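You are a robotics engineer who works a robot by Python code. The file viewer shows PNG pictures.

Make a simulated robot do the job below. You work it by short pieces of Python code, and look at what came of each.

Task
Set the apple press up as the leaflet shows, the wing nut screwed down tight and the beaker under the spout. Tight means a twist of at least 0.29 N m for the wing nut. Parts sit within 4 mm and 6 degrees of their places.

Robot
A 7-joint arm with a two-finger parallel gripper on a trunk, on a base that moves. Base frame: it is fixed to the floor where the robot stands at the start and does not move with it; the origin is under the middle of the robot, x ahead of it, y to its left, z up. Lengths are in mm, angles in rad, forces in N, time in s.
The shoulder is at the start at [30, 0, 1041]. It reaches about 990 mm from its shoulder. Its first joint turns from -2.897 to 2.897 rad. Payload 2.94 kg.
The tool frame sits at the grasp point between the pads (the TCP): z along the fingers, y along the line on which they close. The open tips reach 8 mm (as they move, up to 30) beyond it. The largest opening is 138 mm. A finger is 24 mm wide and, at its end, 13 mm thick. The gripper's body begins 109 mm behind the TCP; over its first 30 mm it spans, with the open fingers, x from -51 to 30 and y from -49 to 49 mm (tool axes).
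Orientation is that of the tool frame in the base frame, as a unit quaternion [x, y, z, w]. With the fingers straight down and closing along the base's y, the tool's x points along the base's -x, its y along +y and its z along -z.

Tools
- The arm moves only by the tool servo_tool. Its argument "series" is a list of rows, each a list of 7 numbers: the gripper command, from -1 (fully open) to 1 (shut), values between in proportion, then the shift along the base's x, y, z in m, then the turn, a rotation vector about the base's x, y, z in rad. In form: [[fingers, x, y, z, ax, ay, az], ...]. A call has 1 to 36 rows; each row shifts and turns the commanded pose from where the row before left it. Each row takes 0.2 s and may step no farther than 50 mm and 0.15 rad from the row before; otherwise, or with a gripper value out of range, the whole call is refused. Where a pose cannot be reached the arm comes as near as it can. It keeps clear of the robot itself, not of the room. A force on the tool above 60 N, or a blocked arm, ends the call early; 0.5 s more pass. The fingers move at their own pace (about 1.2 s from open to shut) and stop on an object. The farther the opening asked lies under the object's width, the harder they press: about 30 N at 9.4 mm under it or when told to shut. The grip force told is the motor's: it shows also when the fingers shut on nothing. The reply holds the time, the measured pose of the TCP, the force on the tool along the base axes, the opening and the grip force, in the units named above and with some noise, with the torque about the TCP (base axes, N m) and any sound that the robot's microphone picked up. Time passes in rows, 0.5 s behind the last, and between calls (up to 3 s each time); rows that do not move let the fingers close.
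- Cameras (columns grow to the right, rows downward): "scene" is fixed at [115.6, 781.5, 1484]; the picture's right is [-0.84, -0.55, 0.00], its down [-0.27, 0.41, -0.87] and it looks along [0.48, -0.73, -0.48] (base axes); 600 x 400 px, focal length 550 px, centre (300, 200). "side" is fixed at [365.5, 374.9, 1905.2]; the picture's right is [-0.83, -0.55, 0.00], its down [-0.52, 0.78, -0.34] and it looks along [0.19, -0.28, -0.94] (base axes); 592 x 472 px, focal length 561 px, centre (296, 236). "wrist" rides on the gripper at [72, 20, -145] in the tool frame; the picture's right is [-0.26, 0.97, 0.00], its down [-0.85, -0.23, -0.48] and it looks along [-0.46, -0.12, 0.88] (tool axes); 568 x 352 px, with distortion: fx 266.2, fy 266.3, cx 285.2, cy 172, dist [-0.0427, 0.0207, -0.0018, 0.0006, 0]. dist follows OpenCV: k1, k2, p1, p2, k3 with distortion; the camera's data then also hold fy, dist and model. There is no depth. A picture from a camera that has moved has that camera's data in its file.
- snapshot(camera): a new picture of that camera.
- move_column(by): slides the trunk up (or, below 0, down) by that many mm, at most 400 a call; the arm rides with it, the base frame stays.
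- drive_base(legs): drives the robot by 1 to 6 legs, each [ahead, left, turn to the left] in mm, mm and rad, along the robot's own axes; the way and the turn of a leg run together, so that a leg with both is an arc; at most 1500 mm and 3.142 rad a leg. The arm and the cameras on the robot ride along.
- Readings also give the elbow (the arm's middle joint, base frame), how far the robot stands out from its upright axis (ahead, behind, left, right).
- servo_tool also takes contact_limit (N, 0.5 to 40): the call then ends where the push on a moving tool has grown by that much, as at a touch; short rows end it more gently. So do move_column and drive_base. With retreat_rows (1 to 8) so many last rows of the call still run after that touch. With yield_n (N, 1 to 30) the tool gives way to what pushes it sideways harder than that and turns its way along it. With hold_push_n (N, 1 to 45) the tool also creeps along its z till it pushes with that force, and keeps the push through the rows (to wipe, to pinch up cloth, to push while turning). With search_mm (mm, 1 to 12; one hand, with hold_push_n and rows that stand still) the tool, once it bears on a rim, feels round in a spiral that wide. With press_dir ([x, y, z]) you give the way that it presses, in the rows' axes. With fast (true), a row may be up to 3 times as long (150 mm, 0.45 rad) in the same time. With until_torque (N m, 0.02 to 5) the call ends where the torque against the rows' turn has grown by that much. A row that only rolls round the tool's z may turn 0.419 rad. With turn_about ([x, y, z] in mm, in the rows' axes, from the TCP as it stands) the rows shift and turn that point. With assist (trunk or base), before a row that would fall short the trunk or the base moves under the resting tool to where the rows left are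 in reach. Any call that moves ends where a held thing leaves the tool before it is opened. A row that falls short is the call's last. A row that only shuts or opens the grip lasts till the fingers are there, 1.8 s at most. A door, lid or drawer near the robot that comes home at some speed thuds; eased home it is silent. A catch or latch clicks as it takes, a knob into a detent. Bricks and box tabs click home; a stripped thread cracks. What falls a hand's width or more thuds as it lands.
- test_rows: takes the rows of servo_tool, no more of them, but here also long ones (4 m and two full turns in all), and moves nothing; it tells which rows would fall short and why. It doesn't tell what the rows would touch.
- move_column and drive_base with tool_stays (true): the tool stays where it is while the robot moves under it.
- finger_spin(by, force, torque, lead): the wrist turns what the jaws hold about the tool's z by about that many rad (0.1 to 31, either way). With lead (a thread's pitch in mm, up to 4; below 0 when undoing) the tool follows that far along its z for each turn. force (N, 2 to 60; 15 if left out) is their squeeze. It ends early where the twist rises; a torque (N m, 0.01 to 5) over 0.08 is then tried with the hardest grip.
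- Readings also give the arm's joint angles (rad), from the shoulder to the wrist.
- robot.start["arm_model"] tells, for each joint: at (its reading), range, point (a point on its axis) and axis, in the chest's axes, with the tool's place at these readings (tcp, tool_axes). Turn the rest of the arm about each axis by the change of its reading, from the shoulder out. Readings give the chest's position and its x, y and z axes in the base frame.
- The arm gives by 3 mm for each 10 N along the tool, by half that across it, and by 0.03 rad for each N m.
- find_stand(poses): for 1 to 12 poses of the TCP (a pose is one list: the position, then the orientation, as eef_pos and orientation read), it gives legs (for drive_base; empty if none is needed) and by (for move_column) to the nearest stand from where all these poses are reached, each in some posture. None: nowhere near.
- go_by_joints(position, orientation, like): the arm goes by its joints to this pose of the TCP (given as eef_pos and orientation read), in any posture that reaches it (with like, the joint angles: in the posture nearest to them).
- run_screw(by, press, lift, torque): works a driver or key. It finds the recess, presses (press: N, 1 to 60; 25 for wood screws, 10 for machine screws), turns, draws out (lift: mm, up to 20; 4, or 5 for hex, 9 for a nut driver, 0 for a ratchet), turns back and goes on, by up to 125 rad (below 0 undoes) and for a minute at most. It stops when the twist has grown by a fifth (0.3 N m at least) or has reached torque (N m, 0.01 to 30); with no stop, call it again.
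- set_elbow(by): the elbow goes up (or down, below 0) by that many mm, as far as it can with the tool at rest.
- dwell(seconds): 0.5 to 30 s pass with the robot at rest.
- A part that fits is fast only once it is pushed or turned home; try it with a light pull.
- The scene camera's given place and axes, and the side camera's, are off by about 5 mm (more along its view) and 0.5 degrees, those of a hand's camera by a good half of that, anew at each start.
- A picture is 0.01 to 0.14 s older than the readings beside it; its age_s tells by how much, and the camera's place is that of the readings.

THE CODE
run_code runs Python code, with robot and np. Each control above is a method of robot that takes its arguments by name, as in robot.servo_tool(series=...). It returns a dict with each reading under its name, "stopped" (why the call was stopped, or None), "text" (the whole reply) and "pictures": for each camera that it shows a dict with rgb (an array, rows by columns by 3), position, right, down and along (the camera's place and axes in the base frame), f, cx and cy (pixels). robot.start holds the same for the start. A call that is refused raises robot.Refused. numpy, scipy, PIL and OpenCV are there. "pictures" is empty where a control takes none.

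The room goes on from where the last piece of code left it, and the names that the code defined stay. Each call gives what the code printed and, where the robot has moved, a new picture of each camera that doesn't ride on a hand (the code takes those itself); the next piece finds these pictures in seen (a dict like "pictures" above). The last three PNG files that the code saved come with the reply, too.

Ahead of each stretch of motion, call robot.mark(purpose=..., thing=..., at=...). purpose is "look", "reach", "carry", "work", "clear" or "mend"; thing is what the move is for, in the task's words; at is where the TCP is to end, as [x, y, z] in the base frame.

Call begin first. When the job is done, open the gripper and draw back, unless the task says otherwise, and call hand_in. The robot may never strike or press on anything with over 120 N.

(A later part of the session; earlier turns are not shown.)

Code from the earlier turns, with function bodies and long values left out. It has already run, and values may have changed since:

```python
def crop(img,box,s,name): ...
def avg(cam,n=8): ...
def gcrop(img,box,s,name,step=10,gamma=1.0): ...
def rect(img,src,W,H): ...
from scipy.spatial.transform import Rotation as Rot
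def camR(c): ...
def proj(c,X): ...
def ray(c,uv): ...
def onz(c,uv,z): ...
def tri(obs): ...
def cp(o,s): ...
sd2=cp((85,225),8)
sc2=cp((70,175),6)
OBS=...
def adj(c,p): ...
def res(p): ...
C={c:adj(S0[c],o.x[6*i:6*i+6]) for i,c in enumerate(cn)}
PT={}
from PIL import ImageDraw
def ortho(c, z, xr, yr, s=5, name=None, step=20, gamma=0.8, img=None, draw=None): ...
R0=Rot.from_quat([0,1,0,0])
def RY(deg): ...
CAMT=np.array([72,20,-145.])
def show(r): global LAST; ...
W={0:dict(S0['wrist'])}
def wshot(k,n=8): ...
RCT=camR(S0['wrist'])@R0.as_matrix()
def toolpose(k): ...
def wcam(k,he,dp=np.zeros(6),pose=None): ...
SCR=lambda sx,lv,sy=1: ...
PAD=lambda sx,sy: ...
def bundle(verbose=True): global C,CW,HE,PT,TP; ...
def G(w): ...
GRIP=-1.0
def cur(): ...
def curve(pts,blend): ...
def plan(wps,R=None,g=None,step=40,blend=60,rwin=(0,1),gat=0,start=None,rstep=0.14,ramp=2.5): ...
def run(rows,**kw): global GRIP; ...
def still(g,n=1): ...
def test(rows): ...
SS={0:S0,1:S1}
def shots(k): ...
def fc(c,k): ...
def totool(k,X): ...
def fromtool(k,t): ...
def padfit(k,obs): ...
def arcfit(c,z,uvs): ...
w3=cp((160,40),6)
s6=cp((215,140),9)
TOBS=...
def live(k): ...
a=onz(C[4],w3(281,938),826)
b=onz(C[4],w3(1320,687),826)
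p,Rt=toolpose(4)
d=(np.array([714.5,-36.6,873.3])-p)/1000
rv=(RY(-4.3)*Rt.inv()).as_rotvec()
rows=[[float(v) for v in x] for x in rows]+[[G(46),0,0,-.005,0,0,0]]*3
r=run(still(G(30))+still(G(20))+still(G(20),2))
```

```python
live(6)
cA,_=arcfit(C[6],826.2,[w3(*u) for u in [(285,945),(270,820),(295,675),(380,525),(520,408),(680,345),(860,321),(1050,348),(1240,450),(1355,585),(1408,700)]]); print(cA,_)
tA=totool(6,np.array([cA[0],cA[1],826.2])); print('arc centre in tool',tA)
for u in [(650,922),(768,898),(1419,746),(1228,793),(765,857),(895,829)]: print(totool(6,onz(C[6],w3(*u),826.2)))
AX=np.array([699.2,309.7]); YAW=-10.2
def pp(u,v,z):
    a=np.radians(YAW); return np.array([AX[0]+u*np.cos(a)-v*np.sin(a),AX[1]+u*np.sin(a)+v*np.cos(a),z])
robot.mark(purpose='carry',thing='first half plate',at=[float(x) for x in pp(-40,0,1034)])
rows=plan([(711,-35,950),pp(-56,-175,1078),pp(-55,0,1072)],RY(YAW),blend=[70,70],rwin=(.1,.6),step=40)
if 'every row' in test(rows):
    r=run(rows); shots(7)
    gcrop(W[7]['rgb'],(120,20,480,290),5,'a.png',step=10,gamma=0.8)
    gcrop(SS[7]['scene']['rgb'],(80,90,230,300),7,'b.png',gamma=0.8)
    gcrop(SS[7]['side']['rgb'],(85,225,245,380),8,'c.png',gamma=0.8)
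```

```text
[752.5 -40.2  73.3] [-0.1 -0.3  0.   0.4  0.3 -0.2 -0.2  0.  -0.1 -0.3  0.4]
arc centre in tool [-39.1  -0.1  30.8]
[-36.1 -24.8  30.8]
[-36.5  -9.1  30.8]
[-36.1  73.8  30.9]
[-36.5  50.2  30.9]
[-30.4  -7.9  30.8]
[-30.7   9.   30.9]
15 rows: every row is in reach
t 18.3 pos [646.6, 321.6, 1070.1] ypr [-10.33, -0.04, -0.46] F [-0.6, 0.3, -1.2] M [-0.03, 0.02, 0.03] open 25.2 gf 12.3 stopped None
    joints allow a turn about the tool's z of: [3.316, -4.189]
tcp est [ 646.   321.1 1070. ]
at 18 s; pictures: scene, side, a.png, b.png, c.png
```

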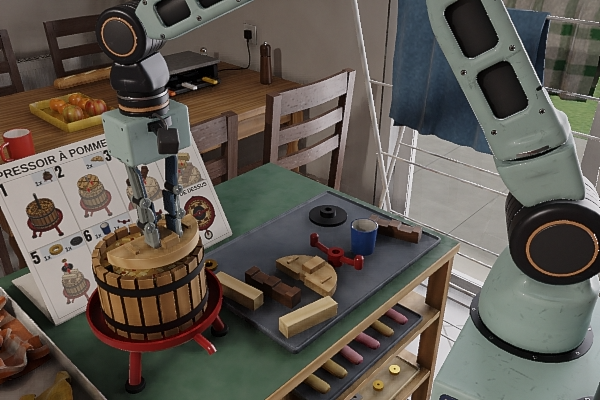

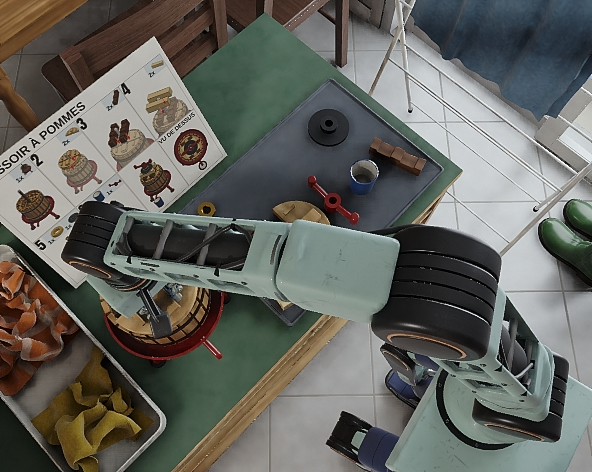

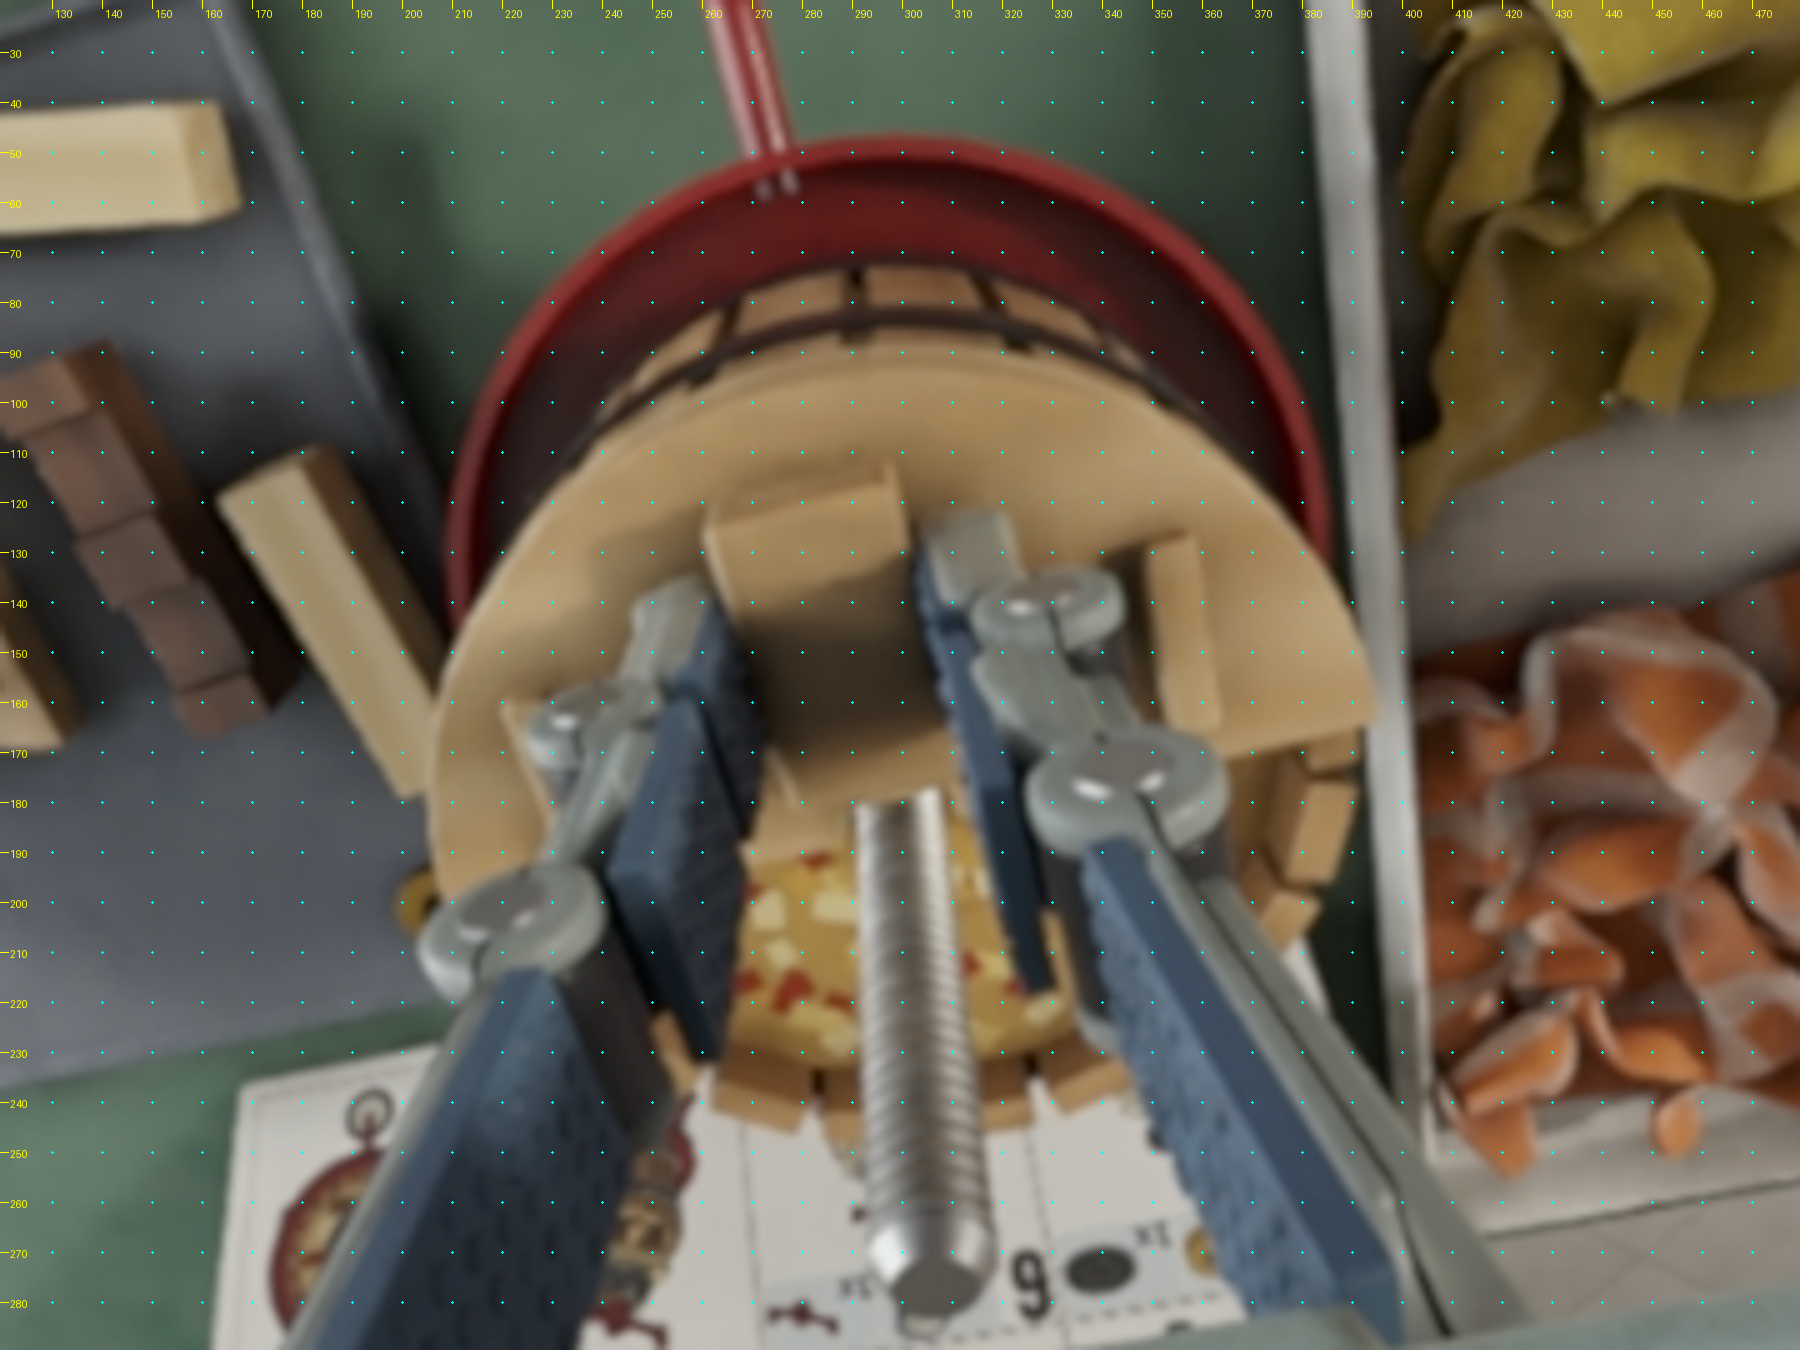

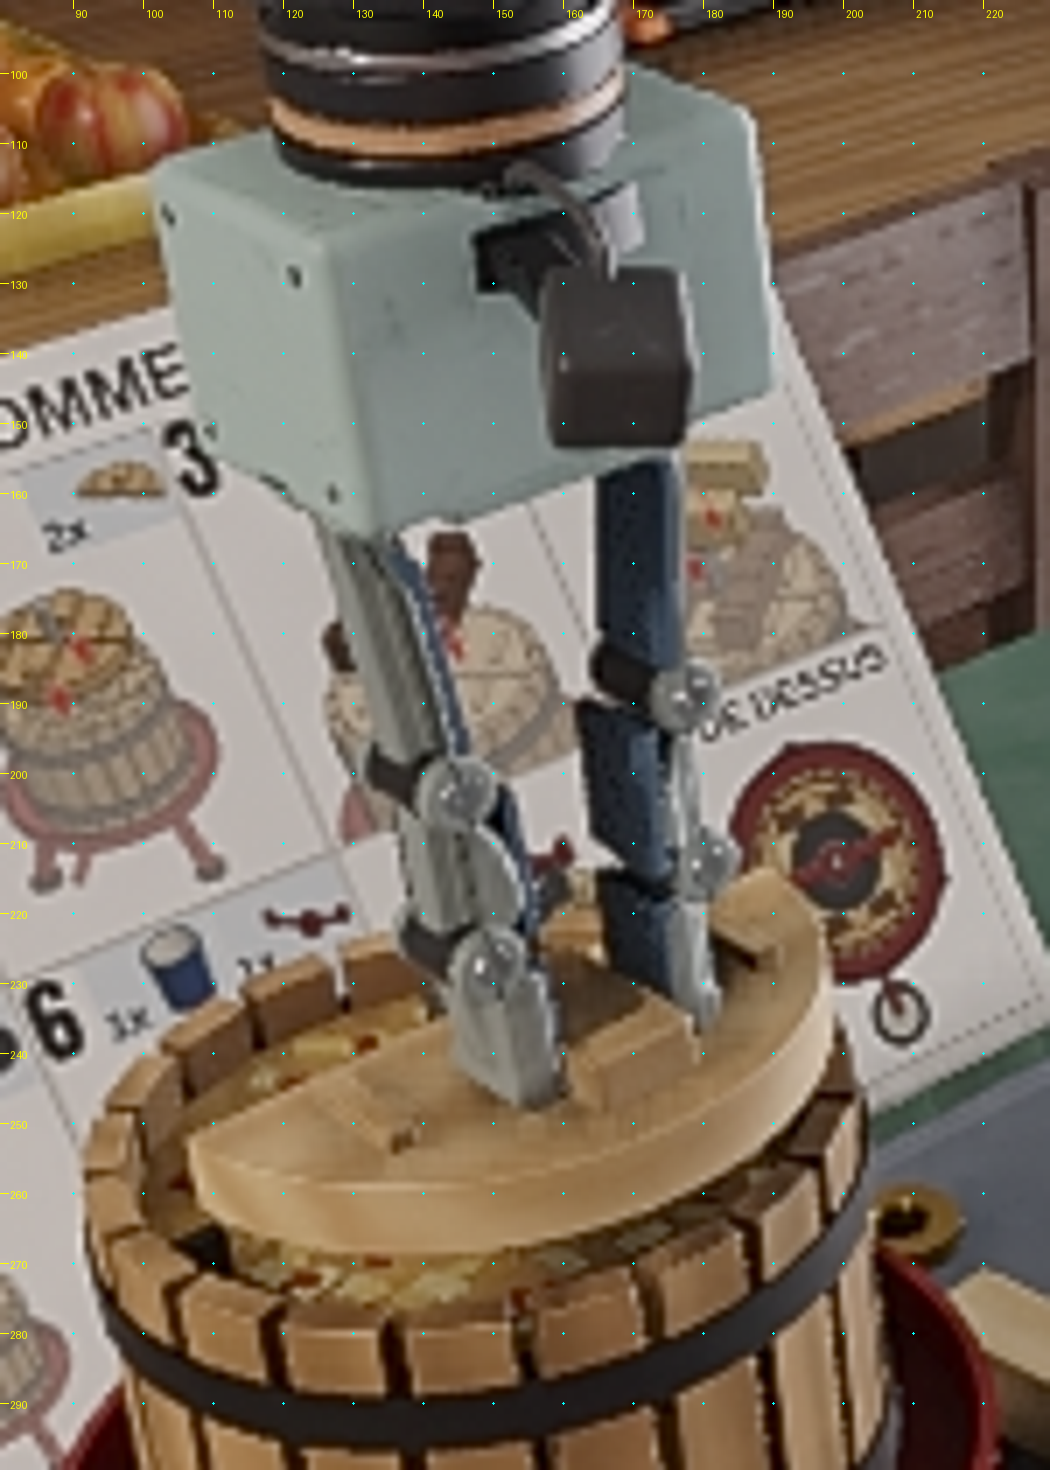

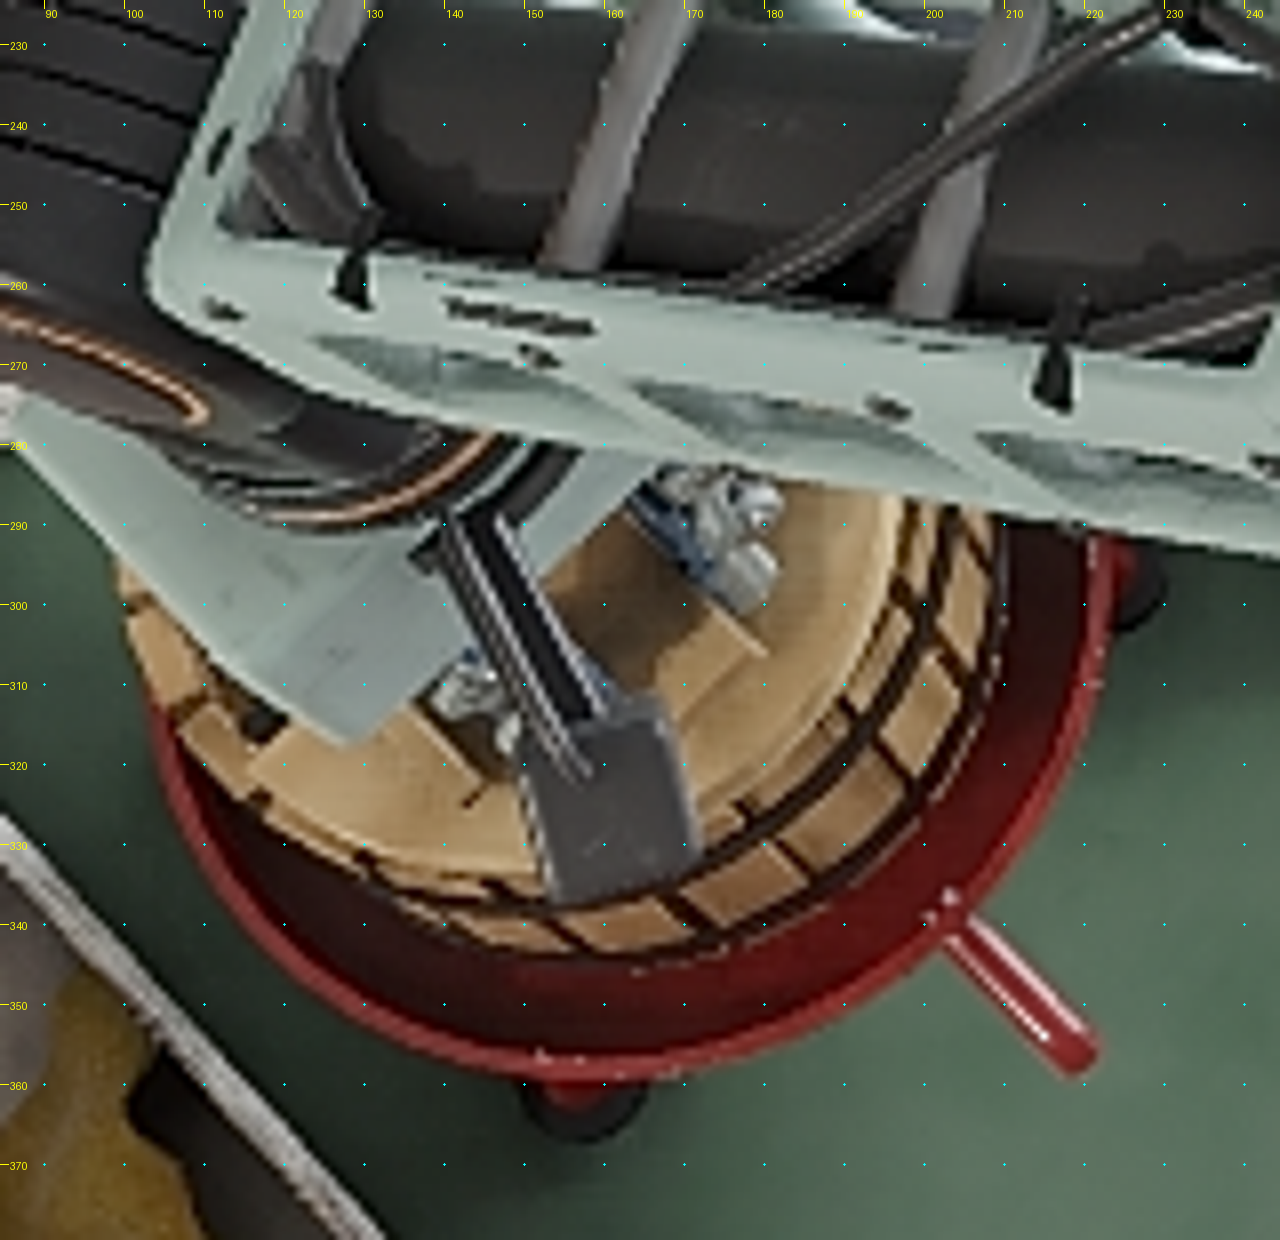

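```python
w7=cp((120,20),5); s7=cp((80,90),7)
for k,uv in dict(spTop=(932,1287),L1c=(180,108),L1d=(203,224),L2b=(216,497),L2c=(297,453),L2a=(401,800),B1=(62,746),leafBR=(240,1084),red1=(818,859)).items(): OBS[k][7]=w7(*uv)
OBS['spTop']['scene']=sc2(412,76)
TOBS+=[(7,'scene',SCR(-1,0),s7(211,431)),(7,'scene',SCR(1,0),s7(332,493)),(7,'scene',SCR(-1,1),s7(168,213)),(7,'scene',SCR(1,1),s7(294,275))]
TOBS+=[(6,'scene',SCR(-1,0),s6(274,361)),(6,'scene',SCR(1,0),s6(417,414)),(6,'scene',SCR(-1,1),s6(265,192)),(6,'scene',SCR(1,1),s6(410,241))]
OBS['A2h']={7:w7(1381,720),'scene':s7(187,1142),'side':sd2(243,772)}
OBS['hA2h']={7:w7(701,531),'scene':s7(697,1022),'side':sd2(769,656)}
bundle(['sp','lug','red','A2','hA2h','L1','L2','leaf'])
def overlay(c,polys,box,s,name,img=None,gamma=0.8):
    im=gcrop(c['rgb'] if img is None else img,box,s,name,step=0,gamma=gamma); d=ImageDraw.Draw(im)
    for pl in polys:
        uv=(proj(c,pl)-box[:2]+.5)*s; d.line([tuple(u) for u in uv],fill=(0,255,255))
    im.save(name)
def circ(c,r,z,n=90): 
    a=np.linspace(0,2*np.pi,n); return np.stack([c[0]+r*np.cos(a),c[1]+r*np.sin(a),np.full(n,z)],1)
ax=PT['spTop'][:2]
def sil(c,ax,r,z0,z1):
    d=ax-c['position'][:2]; n=np.array([-d[1],d[0]])/np.linalg.norm(d)
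    return [np.array([[*(ax+s*r*n),z] for z in np.linspace(z0,z1,8)]) for s in (1,-1)]
pol=[circ(ax,76,1003),circ(ax,84,1003),circ(ax,5,PT['spTop'][2])]
overlay(C[7],pol+sil(C[7],ax,7.5,988,1103),(180,30,420,290),6,'a.png')
overlay(C['side'],pol+sil(C['side'],ax,7.5,988,1103),(85,225,245,380),8,'b.png')
overlay(C['scene'],pol+sil(C['scene'],ax,7.5,988,1103),(80,175,230,300),9,'c.png')
```

```text
scene [-1.9  7.3  1.1] [-0.06, 0.15, -0.8] [1.5 1.4 1.9]
side [-0.2  0.9 -1.3] [-0.14, -0.08, -0.06] [1.2 1.6 1.7]
wrist [-1.9 -2.   1.1] [0.18, -0.03, -0.16] [0.4 0.3 1.4]
tool [ 21.   48.2 123.3 165.3  11.9  69.5   7.5]
{0: [0.1, -0.2, -0.1], 1: [0.5, 0.4, -0.3], 2: [-0.3, -0.5, -0.0], 3: [0.0, -0.1, 0.2], 6: [0.2, 0.0, 0.2], 7: [-0.5, 0.4, 0.1]}
A2 [761.5  45.4 825.9] [0.9 0.6 1.8] [-0.3  0.2 -0.3 -0.6 -0.2 -0.1 -0.2  0.1 -0.  -0.2]
L1a [501.   77.3 834.1] [0.8 0.8 1.7] [ 0.  -0.2 -0.6 -0.  -0.1 -0.4]
L1b [474.7  88.9 835.5] [0.7 0.7 1.7] [ 0.1  0.3  0.1 -0.1  0.   0.3]
L1c [518.2 190.1 835. ] [0.7 0.7 1.7] [ 0.1  0.  -0.3  0.8 -0.   0.5  0.1  0.5 -0.7 -0.3]
L1d [544.2 179.1 835.8] [0.7 0.7 1.6] [-0.3 -0.3 -0.5 -0.1 -0.   0.1 -0.3 -0.3 -0.  -0.4]
L2a [717.8 127.4 836.2] [0.7 0.7 1.6] [-0.2 -0.2 -0.2 -0.7  0.  -0.2 -0.2 -0.2  0.3 -0. ]
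L2b [607.9 135.  834.5] [0.8 0.7 1.7] [ 0.4  0.1  0.8 -0.2  0.1  0.4  0.6 -0.1]
L2c [609.  163.9 837.8] [0.8 0.7 1.7] [ 0.1  0.7  0.1  0.3  0.2  0.  -0.2  1.9]
spTop [ 700.8  308.3 1107.1] [1.3 0.8 1.8] [ 0.6 -0.7  0.  -0.4  0.3 -0.2]
spBase [699.9 309.  987.1] [1.1 0.8 1.8] [-0.  0.  0.  0.]
lug1 [ 687.3  240.4 1000.6] [1.  0.9 1.8] [-0.1  0.   0.1  0. ]
lug2 [ 711.9  376.8 1001.2] [1.1 0.8 1.8] [-0.1  0.   0.1  0. ]
spout [557.5 335.6 876.2] [1.  0.9 2. ] [ 0.2 -0.  -0.2 -0. ]
red1 [702.4 277.  992.2] [1.3 1.3 2.3] [ -0.4   5.2  -0.4   0.3 -12.1   0.3]
red2 [658.7 270.4 986.2] [1.  0.9 1.8] [ 0. -0. -0. -0.]
red3 [747.4 352.7 986.6] [1.2 0.9 1.9] [-0.4  0.   0.4  0. ]
red4 [691.4 348.6 986.1] [1.1 0.8 1.8] [-0.1  0.   0.1  0. ]
leafBR [815.5 -30.  803.1] [1.1 0.7 1.8] [ 0.5  0.1  0.7 -0.1  0.2  0.3  0.1 -0.1 -0.   0.2  0.9 -0.1]
L2d [719.3 154.3 836.9] [0.8 0.8 1.8] [-0.3 -0.1 -0.2 -0.   0.  -0.1]
L2abot [716.6 125.8 810.4] [1.  1.4 3. ] [ 0.2  0.2 -0.1 -0.1]
A2n [754.8  34.  826.8] [0.9 0.6 1.8] [-0.  -0.1 -0.2 -0.2]
A2h [ 694.7  387.7 1037.4] [0.9 0.6 1.7] [ 0.1  0.2 -0.   0.1  0.4  0.2]
hA2h [ 622.   313.3 1051.6] [0.7 0.6 1.7] [-0.  -0.3  0.1 -0.  -0.9 -1.2]
[ 0.2  0.1 -0.1  0.1  0.   0.  -0.2  0.1 -0.1 -0.1  0.  -0.2  0.   0.1  0.2  0.2 -0.1  0.  -0.1 -0.3  0.1  0.   0.2 -0.   0.1 -0.3 -0.1 -0.1 -0.1 -0.2 -0.5
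  0.4  0.  -0.  -0.1 -0.   0.1 -0.2 -0.2  0.   0.2  0.1 -0.2  0.2  0.  -0.1  0.1 -0.1  0.1 -0.   0.  -0.1 -0.2  0.1  0.   0.3 -0.1  0.  -0.1 -0.1 -0.3 -0.3
  0.1  0.1  0.   0.4  0.1 -0.   0.1  0.2  0.  -0.   0.1  0.   0.1  0. ]
at 18 s; pictures: a.png, b.png, c.png
```

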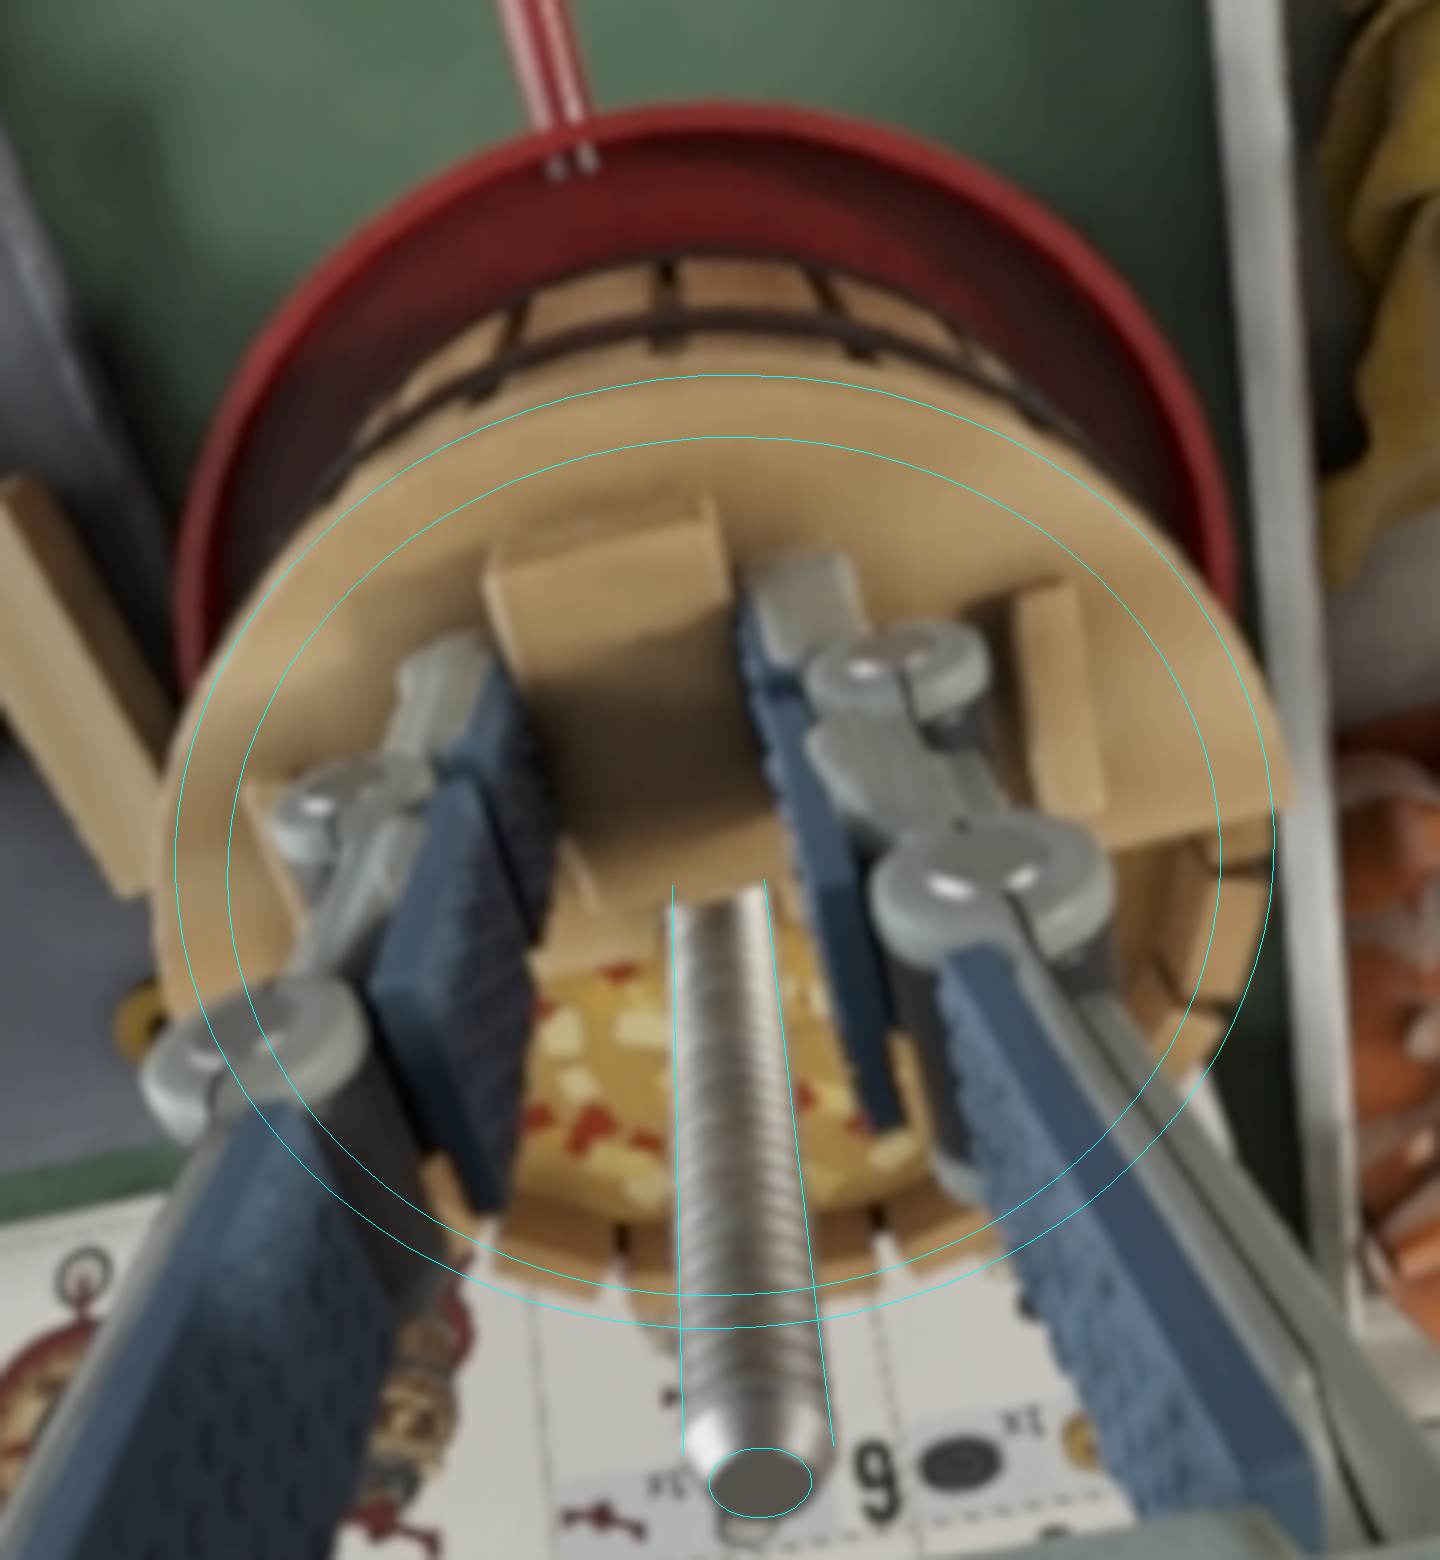

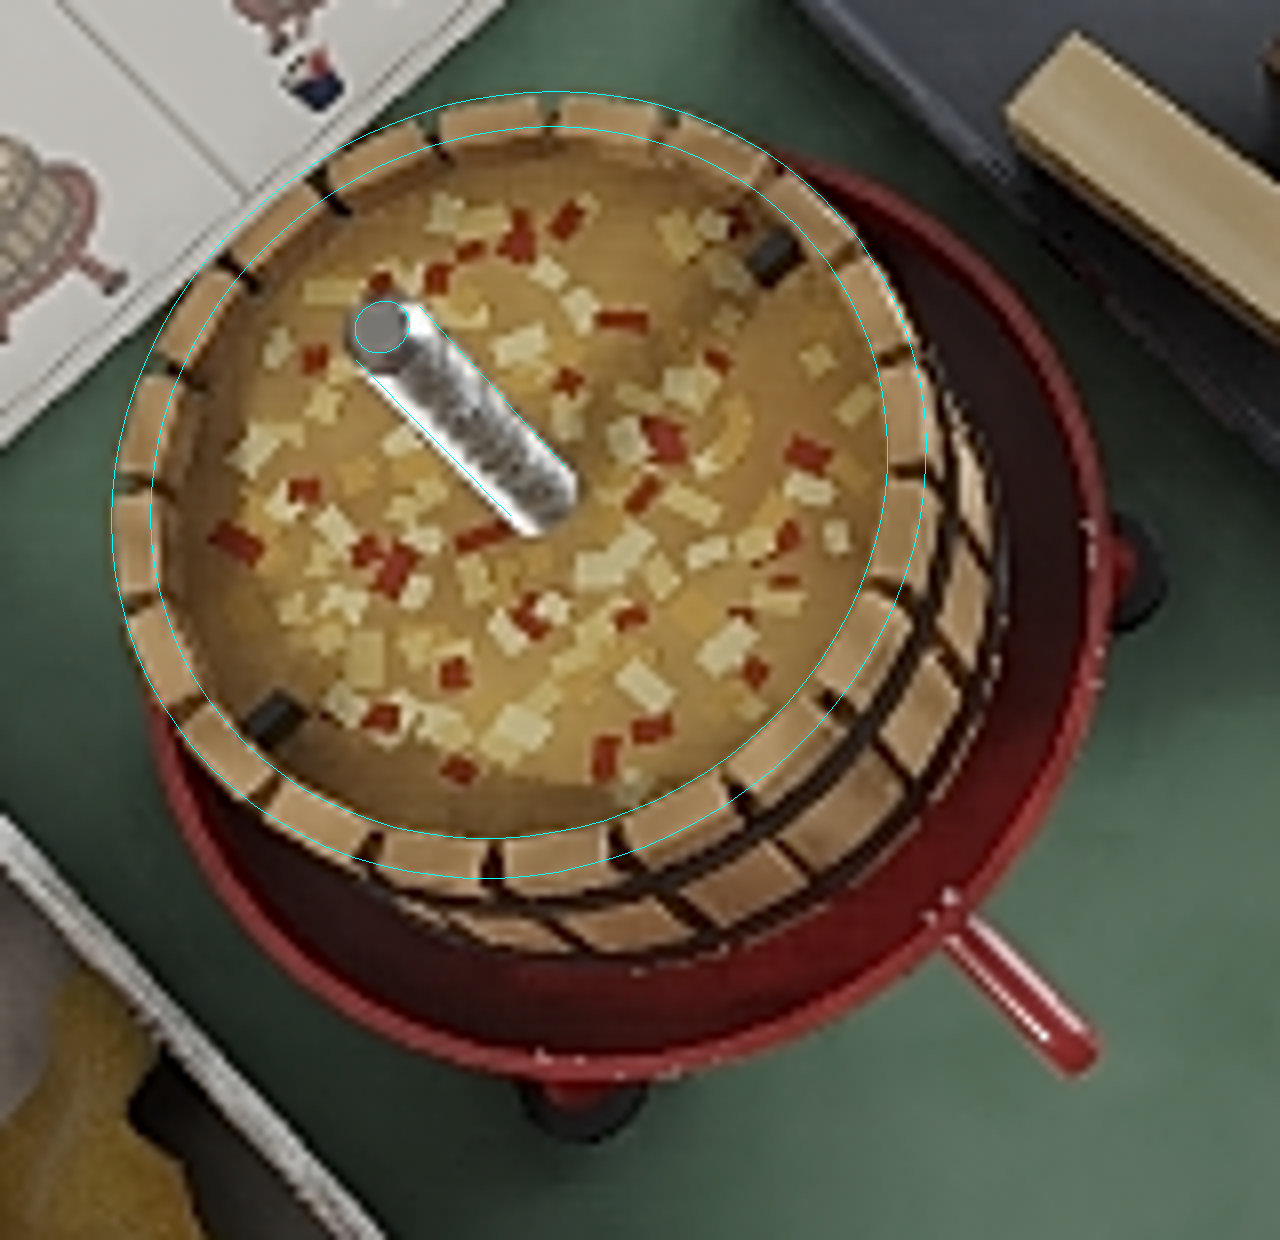

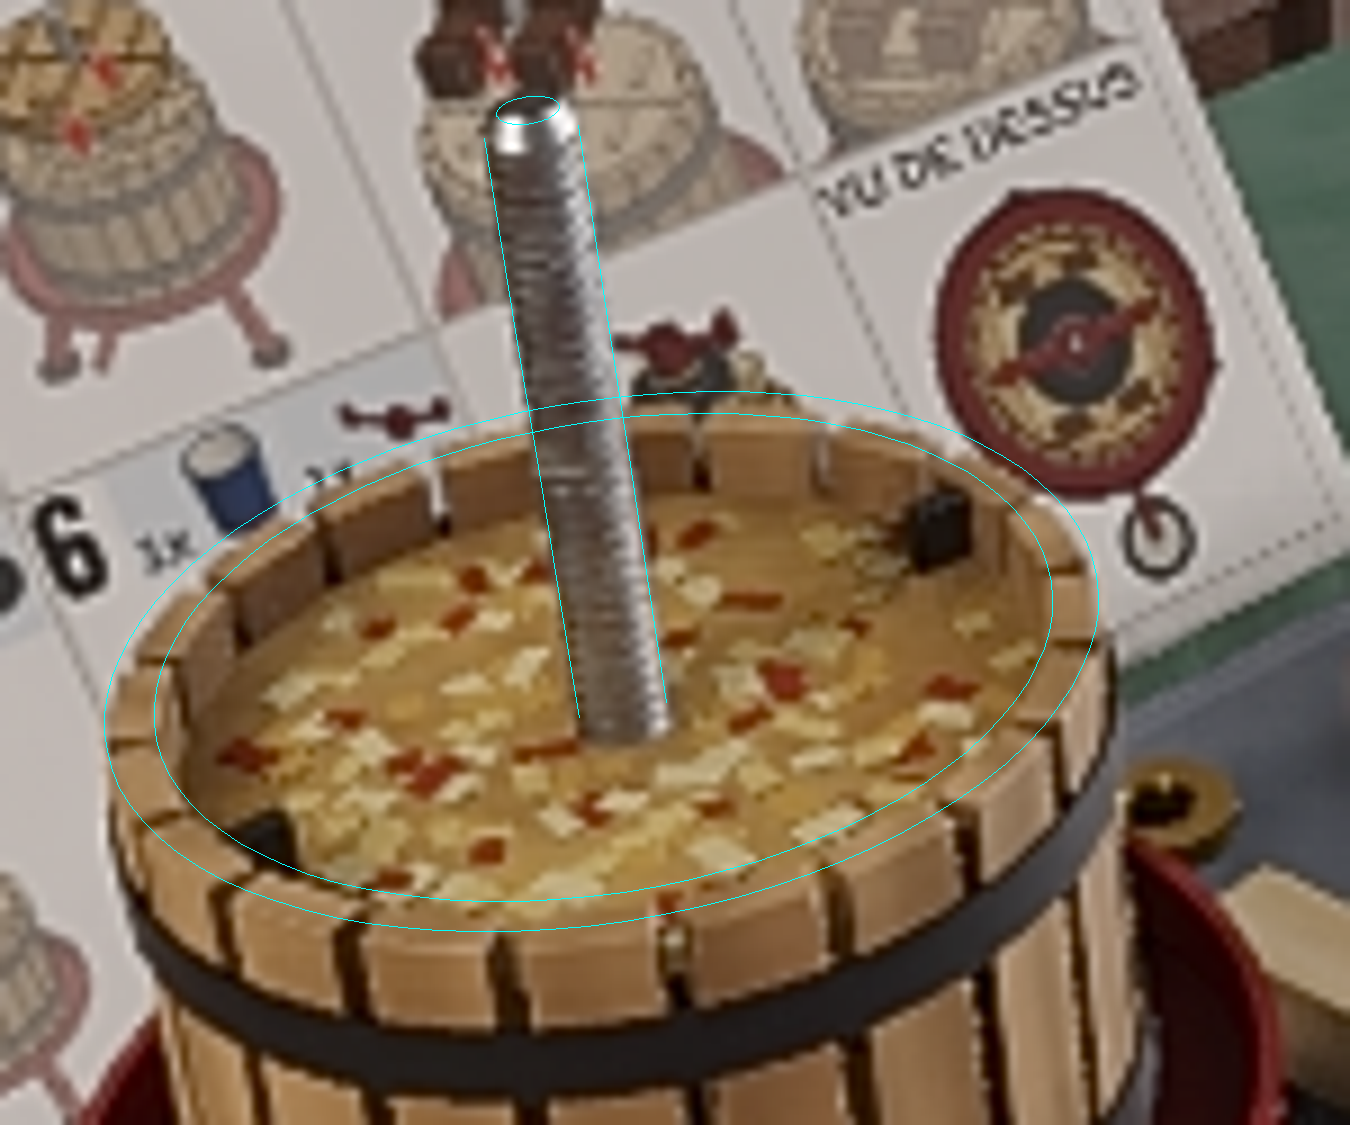

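```python
OBS['red1'].pop(7); OBS['L2c'].pop(7)
AX=np.array([700.0,308.6])
def est():
    p=robot.snapshot(camera='wrist')['pictures']['wrist']; Rt=Rot.from_matrix(camR(p).T@RCT)
    return 0.5*(np.array(LAST['eef_pos'])+p['position']-Rt.apply(CAMT)),Rt
def yawof(R): return (R*R0.inv()).as_euler('ZYX',degrees=True)[0]
def reyaw(R,deg): return Rot.from_euler('z',deg-yawof(R),degrees=True)*R
def lower(target,R=None,first=3,step=4,fine=6,fstep=1.5,limit=4,back=0.0005,start=None):
    p,Rt=est() if start is None else start
    d=np.array(target)-p; rv=np.zeros(3) if R is None else (R*Rt.inv()).as_rotvec()
    rows=[[GRIP,d[0]/1000,d[1]/1000,-first/1000,*rv]]; rest=-d[2]-first
    n=int(np.ceil(max(rest-fine,0)/step))
    rows+=[[GRIP,0,0,-(rest-fine)/n/1000,0,0,0]]*n if n else []
    f=min(fine,rest); m=int(np.ceil(f/fstep)); rows+=[[GRIP,0,0,-f/m/1000,0,0,0]]*m
    rows+=[[GRIP,0,0,back,0,0,0]]
    return run([[float(v) for v in x] for x in rows],contact_limit=limit,retreat_rows=1)
RA=reyaw(C[6]['Rt'],YAW)
r=run(plan([pp(-39.5,0,1055)],RA,step=10,start=(C[7]['tcp'],C[7]['Rt'])))
print(est()[0],pp(-39.5,0,1055))
r=lower(pp(-39.5,0,1030),RA,first=2,step=3)
shots(8)
gcrop(W[8]['rgb'],(160,50,440,290),6,'a.png',step=10,gamma=0.8)
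gcrop(SS[8]['scene']['rgb'],(80,175,230,300),9,'b.png',gamma=0.8)
```

```text
t 19.6 pos [660.4, 314.1, 1056.9] ypr [-10.33, -0.07, 0.47] F [-0.8, 0.0, -1.3] M [-0.02, 0.0, 0.0] open 25.2 gf 12.9 stopped None
    joints allow a turn about the tool's z of: [3.316, -4.189]
[ 660.4  314.3 1057.1] [ 661.1  315.6 1055. ]
t 22.4 pos [661.2, 315.4, 1035.6] ypr [-9.98, 0.14, 0.33] F [-0.3, -0.1, 0.3] M [-0.04, -0.01, -0.05] open 25.2 gf 12.5 stopped None
    joints allow a turn about the tool's z of: [3.316, -4.189] | a touch in row 10; it went on from row 13
tcp est [ 660.9  315.4 1036.1]
at 22 s; pictures: scene, side, a.png, b.png
```

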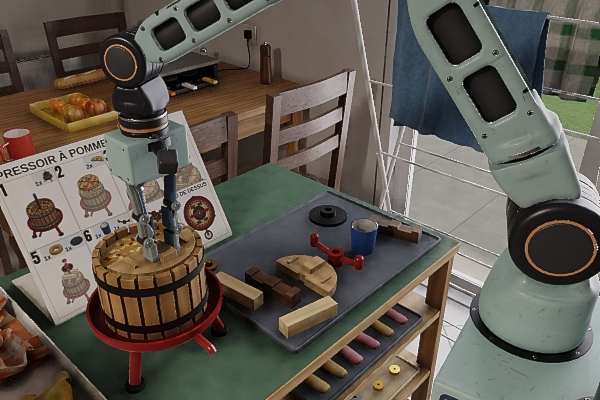

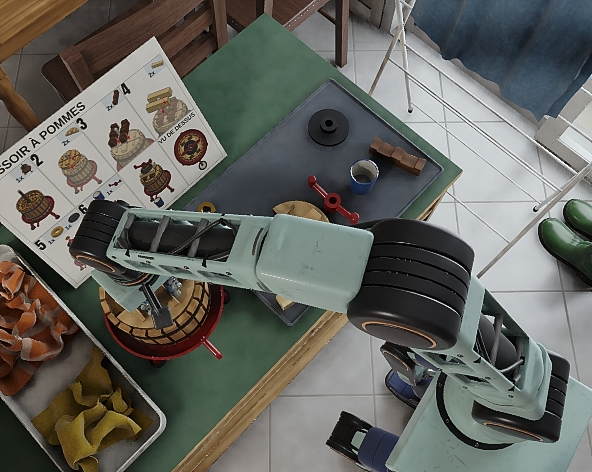

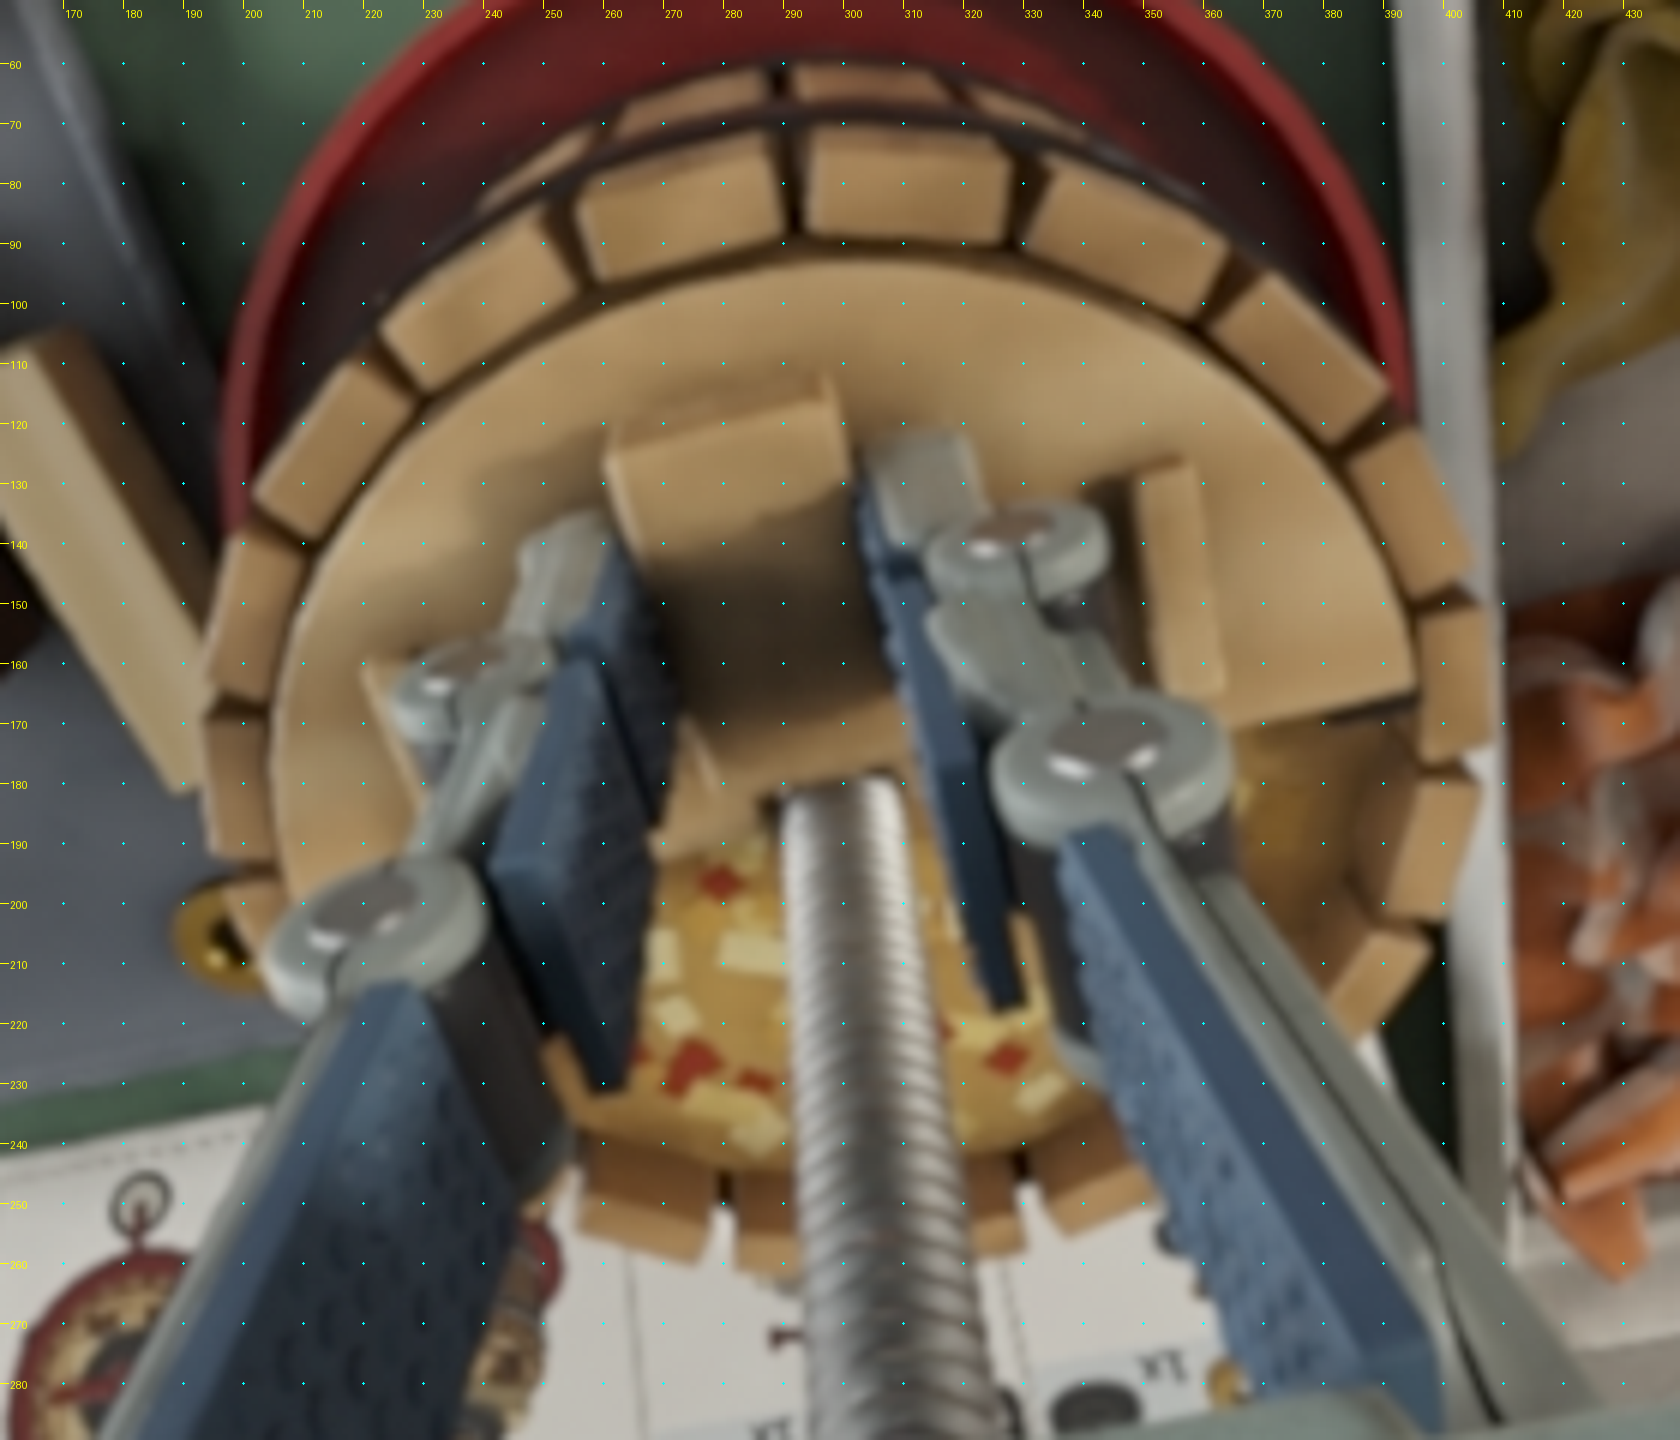

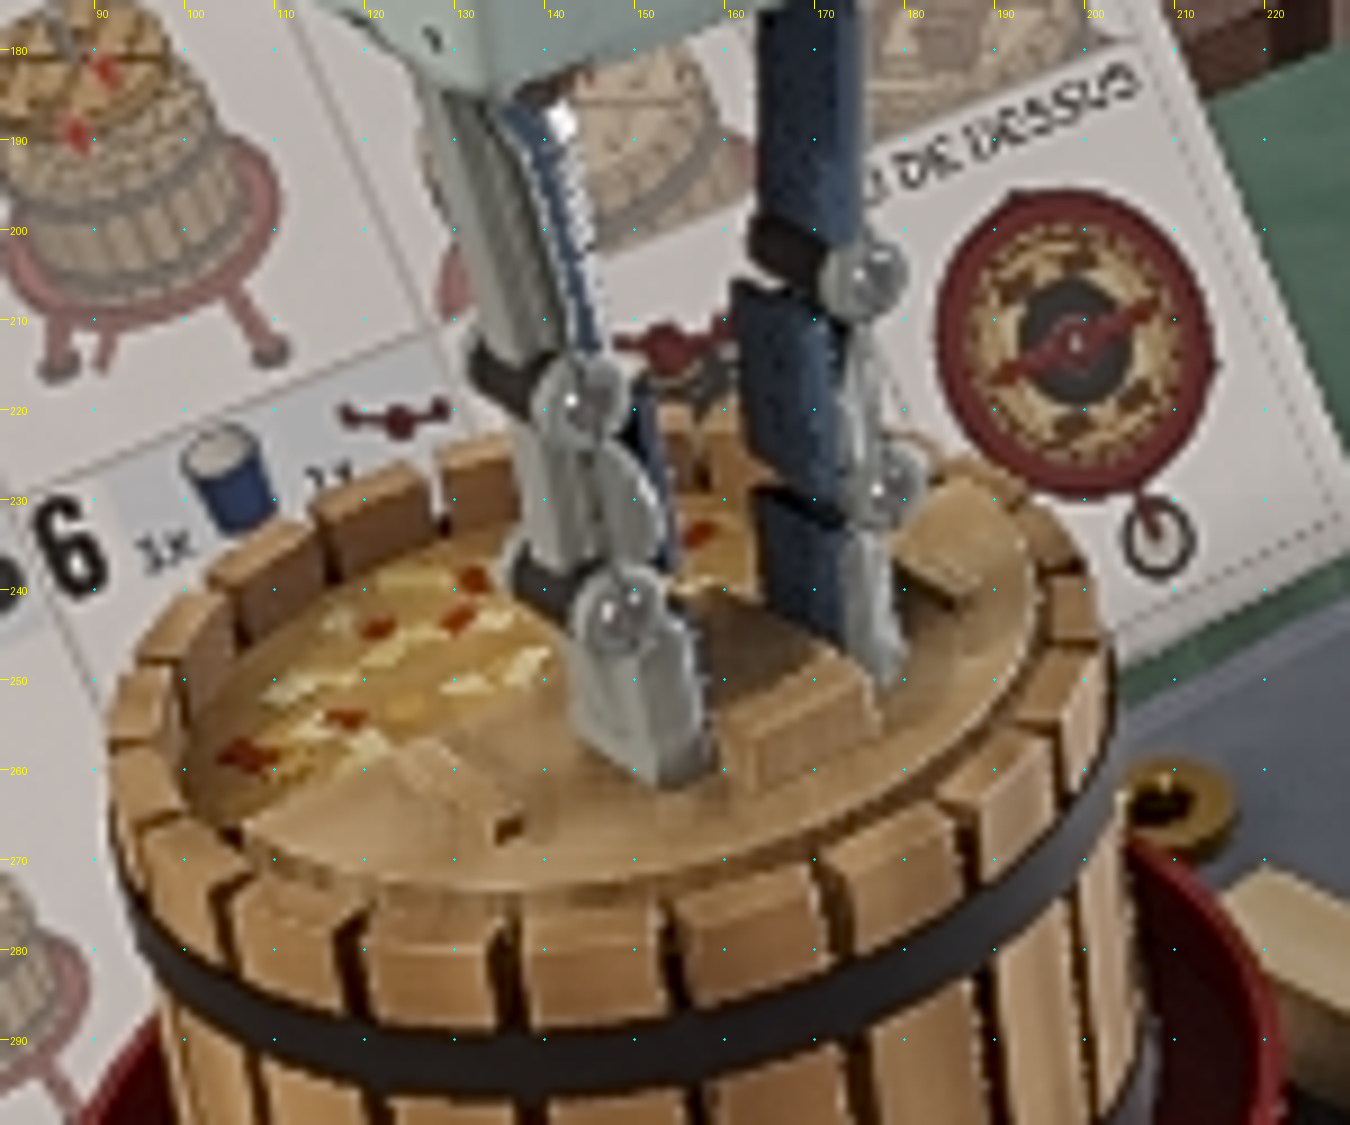

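```python
robot.mark(purpose='clear',thing='first half plate',at=[658,312,1085])
r=run(still(G(42)))
robot.mark(purpose='reach',thing='second half plate',at=[575.3,8.5,857])
rows=plan([pp(-42,0,1110),(575.3,8.5,1010),(575.3,8.5,890)],RY(-102.1),blend=[45,70],rwin=(.12,.92),step=40)
if 'every row' in test(rows):
    r=run(rows); shots(9)
    gcrop(W[9]['rgb'],(0,0,568,352),3,'a.png',step=20,gamma=0.8)
    gcrop(W[9]['rgb'],(160,40,440,220),6,'b.png',step=10,gamma=0.8)
    ortho(fc('side',9),1005,(600,800),(210,410),6,'c.png')
```

```text
t 23.0 pos [661.2, 315.4, 1035.7] ypr [-9.98, 0.14, 0.33] F [0.0, 0.2, -0.3] M [0.03, -0.02, -0.01] open 41.6 gf 0.1 stopped None
    mean force: [-0.48, -0.06, -0.29] | joints allow a turn about the tool's z of: [3.316, -4.189]
17 rows: every row is in reach
t 26.8 pos [575.9, 7.1, 889.5] ypr [-102.34, -0.02, -0.16] F [0.1, -0.2, -0.3] M [0.0, 0.0, 0.0] open 41.6 gf 0.2 stopped None
    joints allow a turn about the tool's z of: [2.443, -5.411]
tcp est [575.7   8.2 890. ]
at 27 s; pictures: scene, side, a.png, b.png, c.png
```

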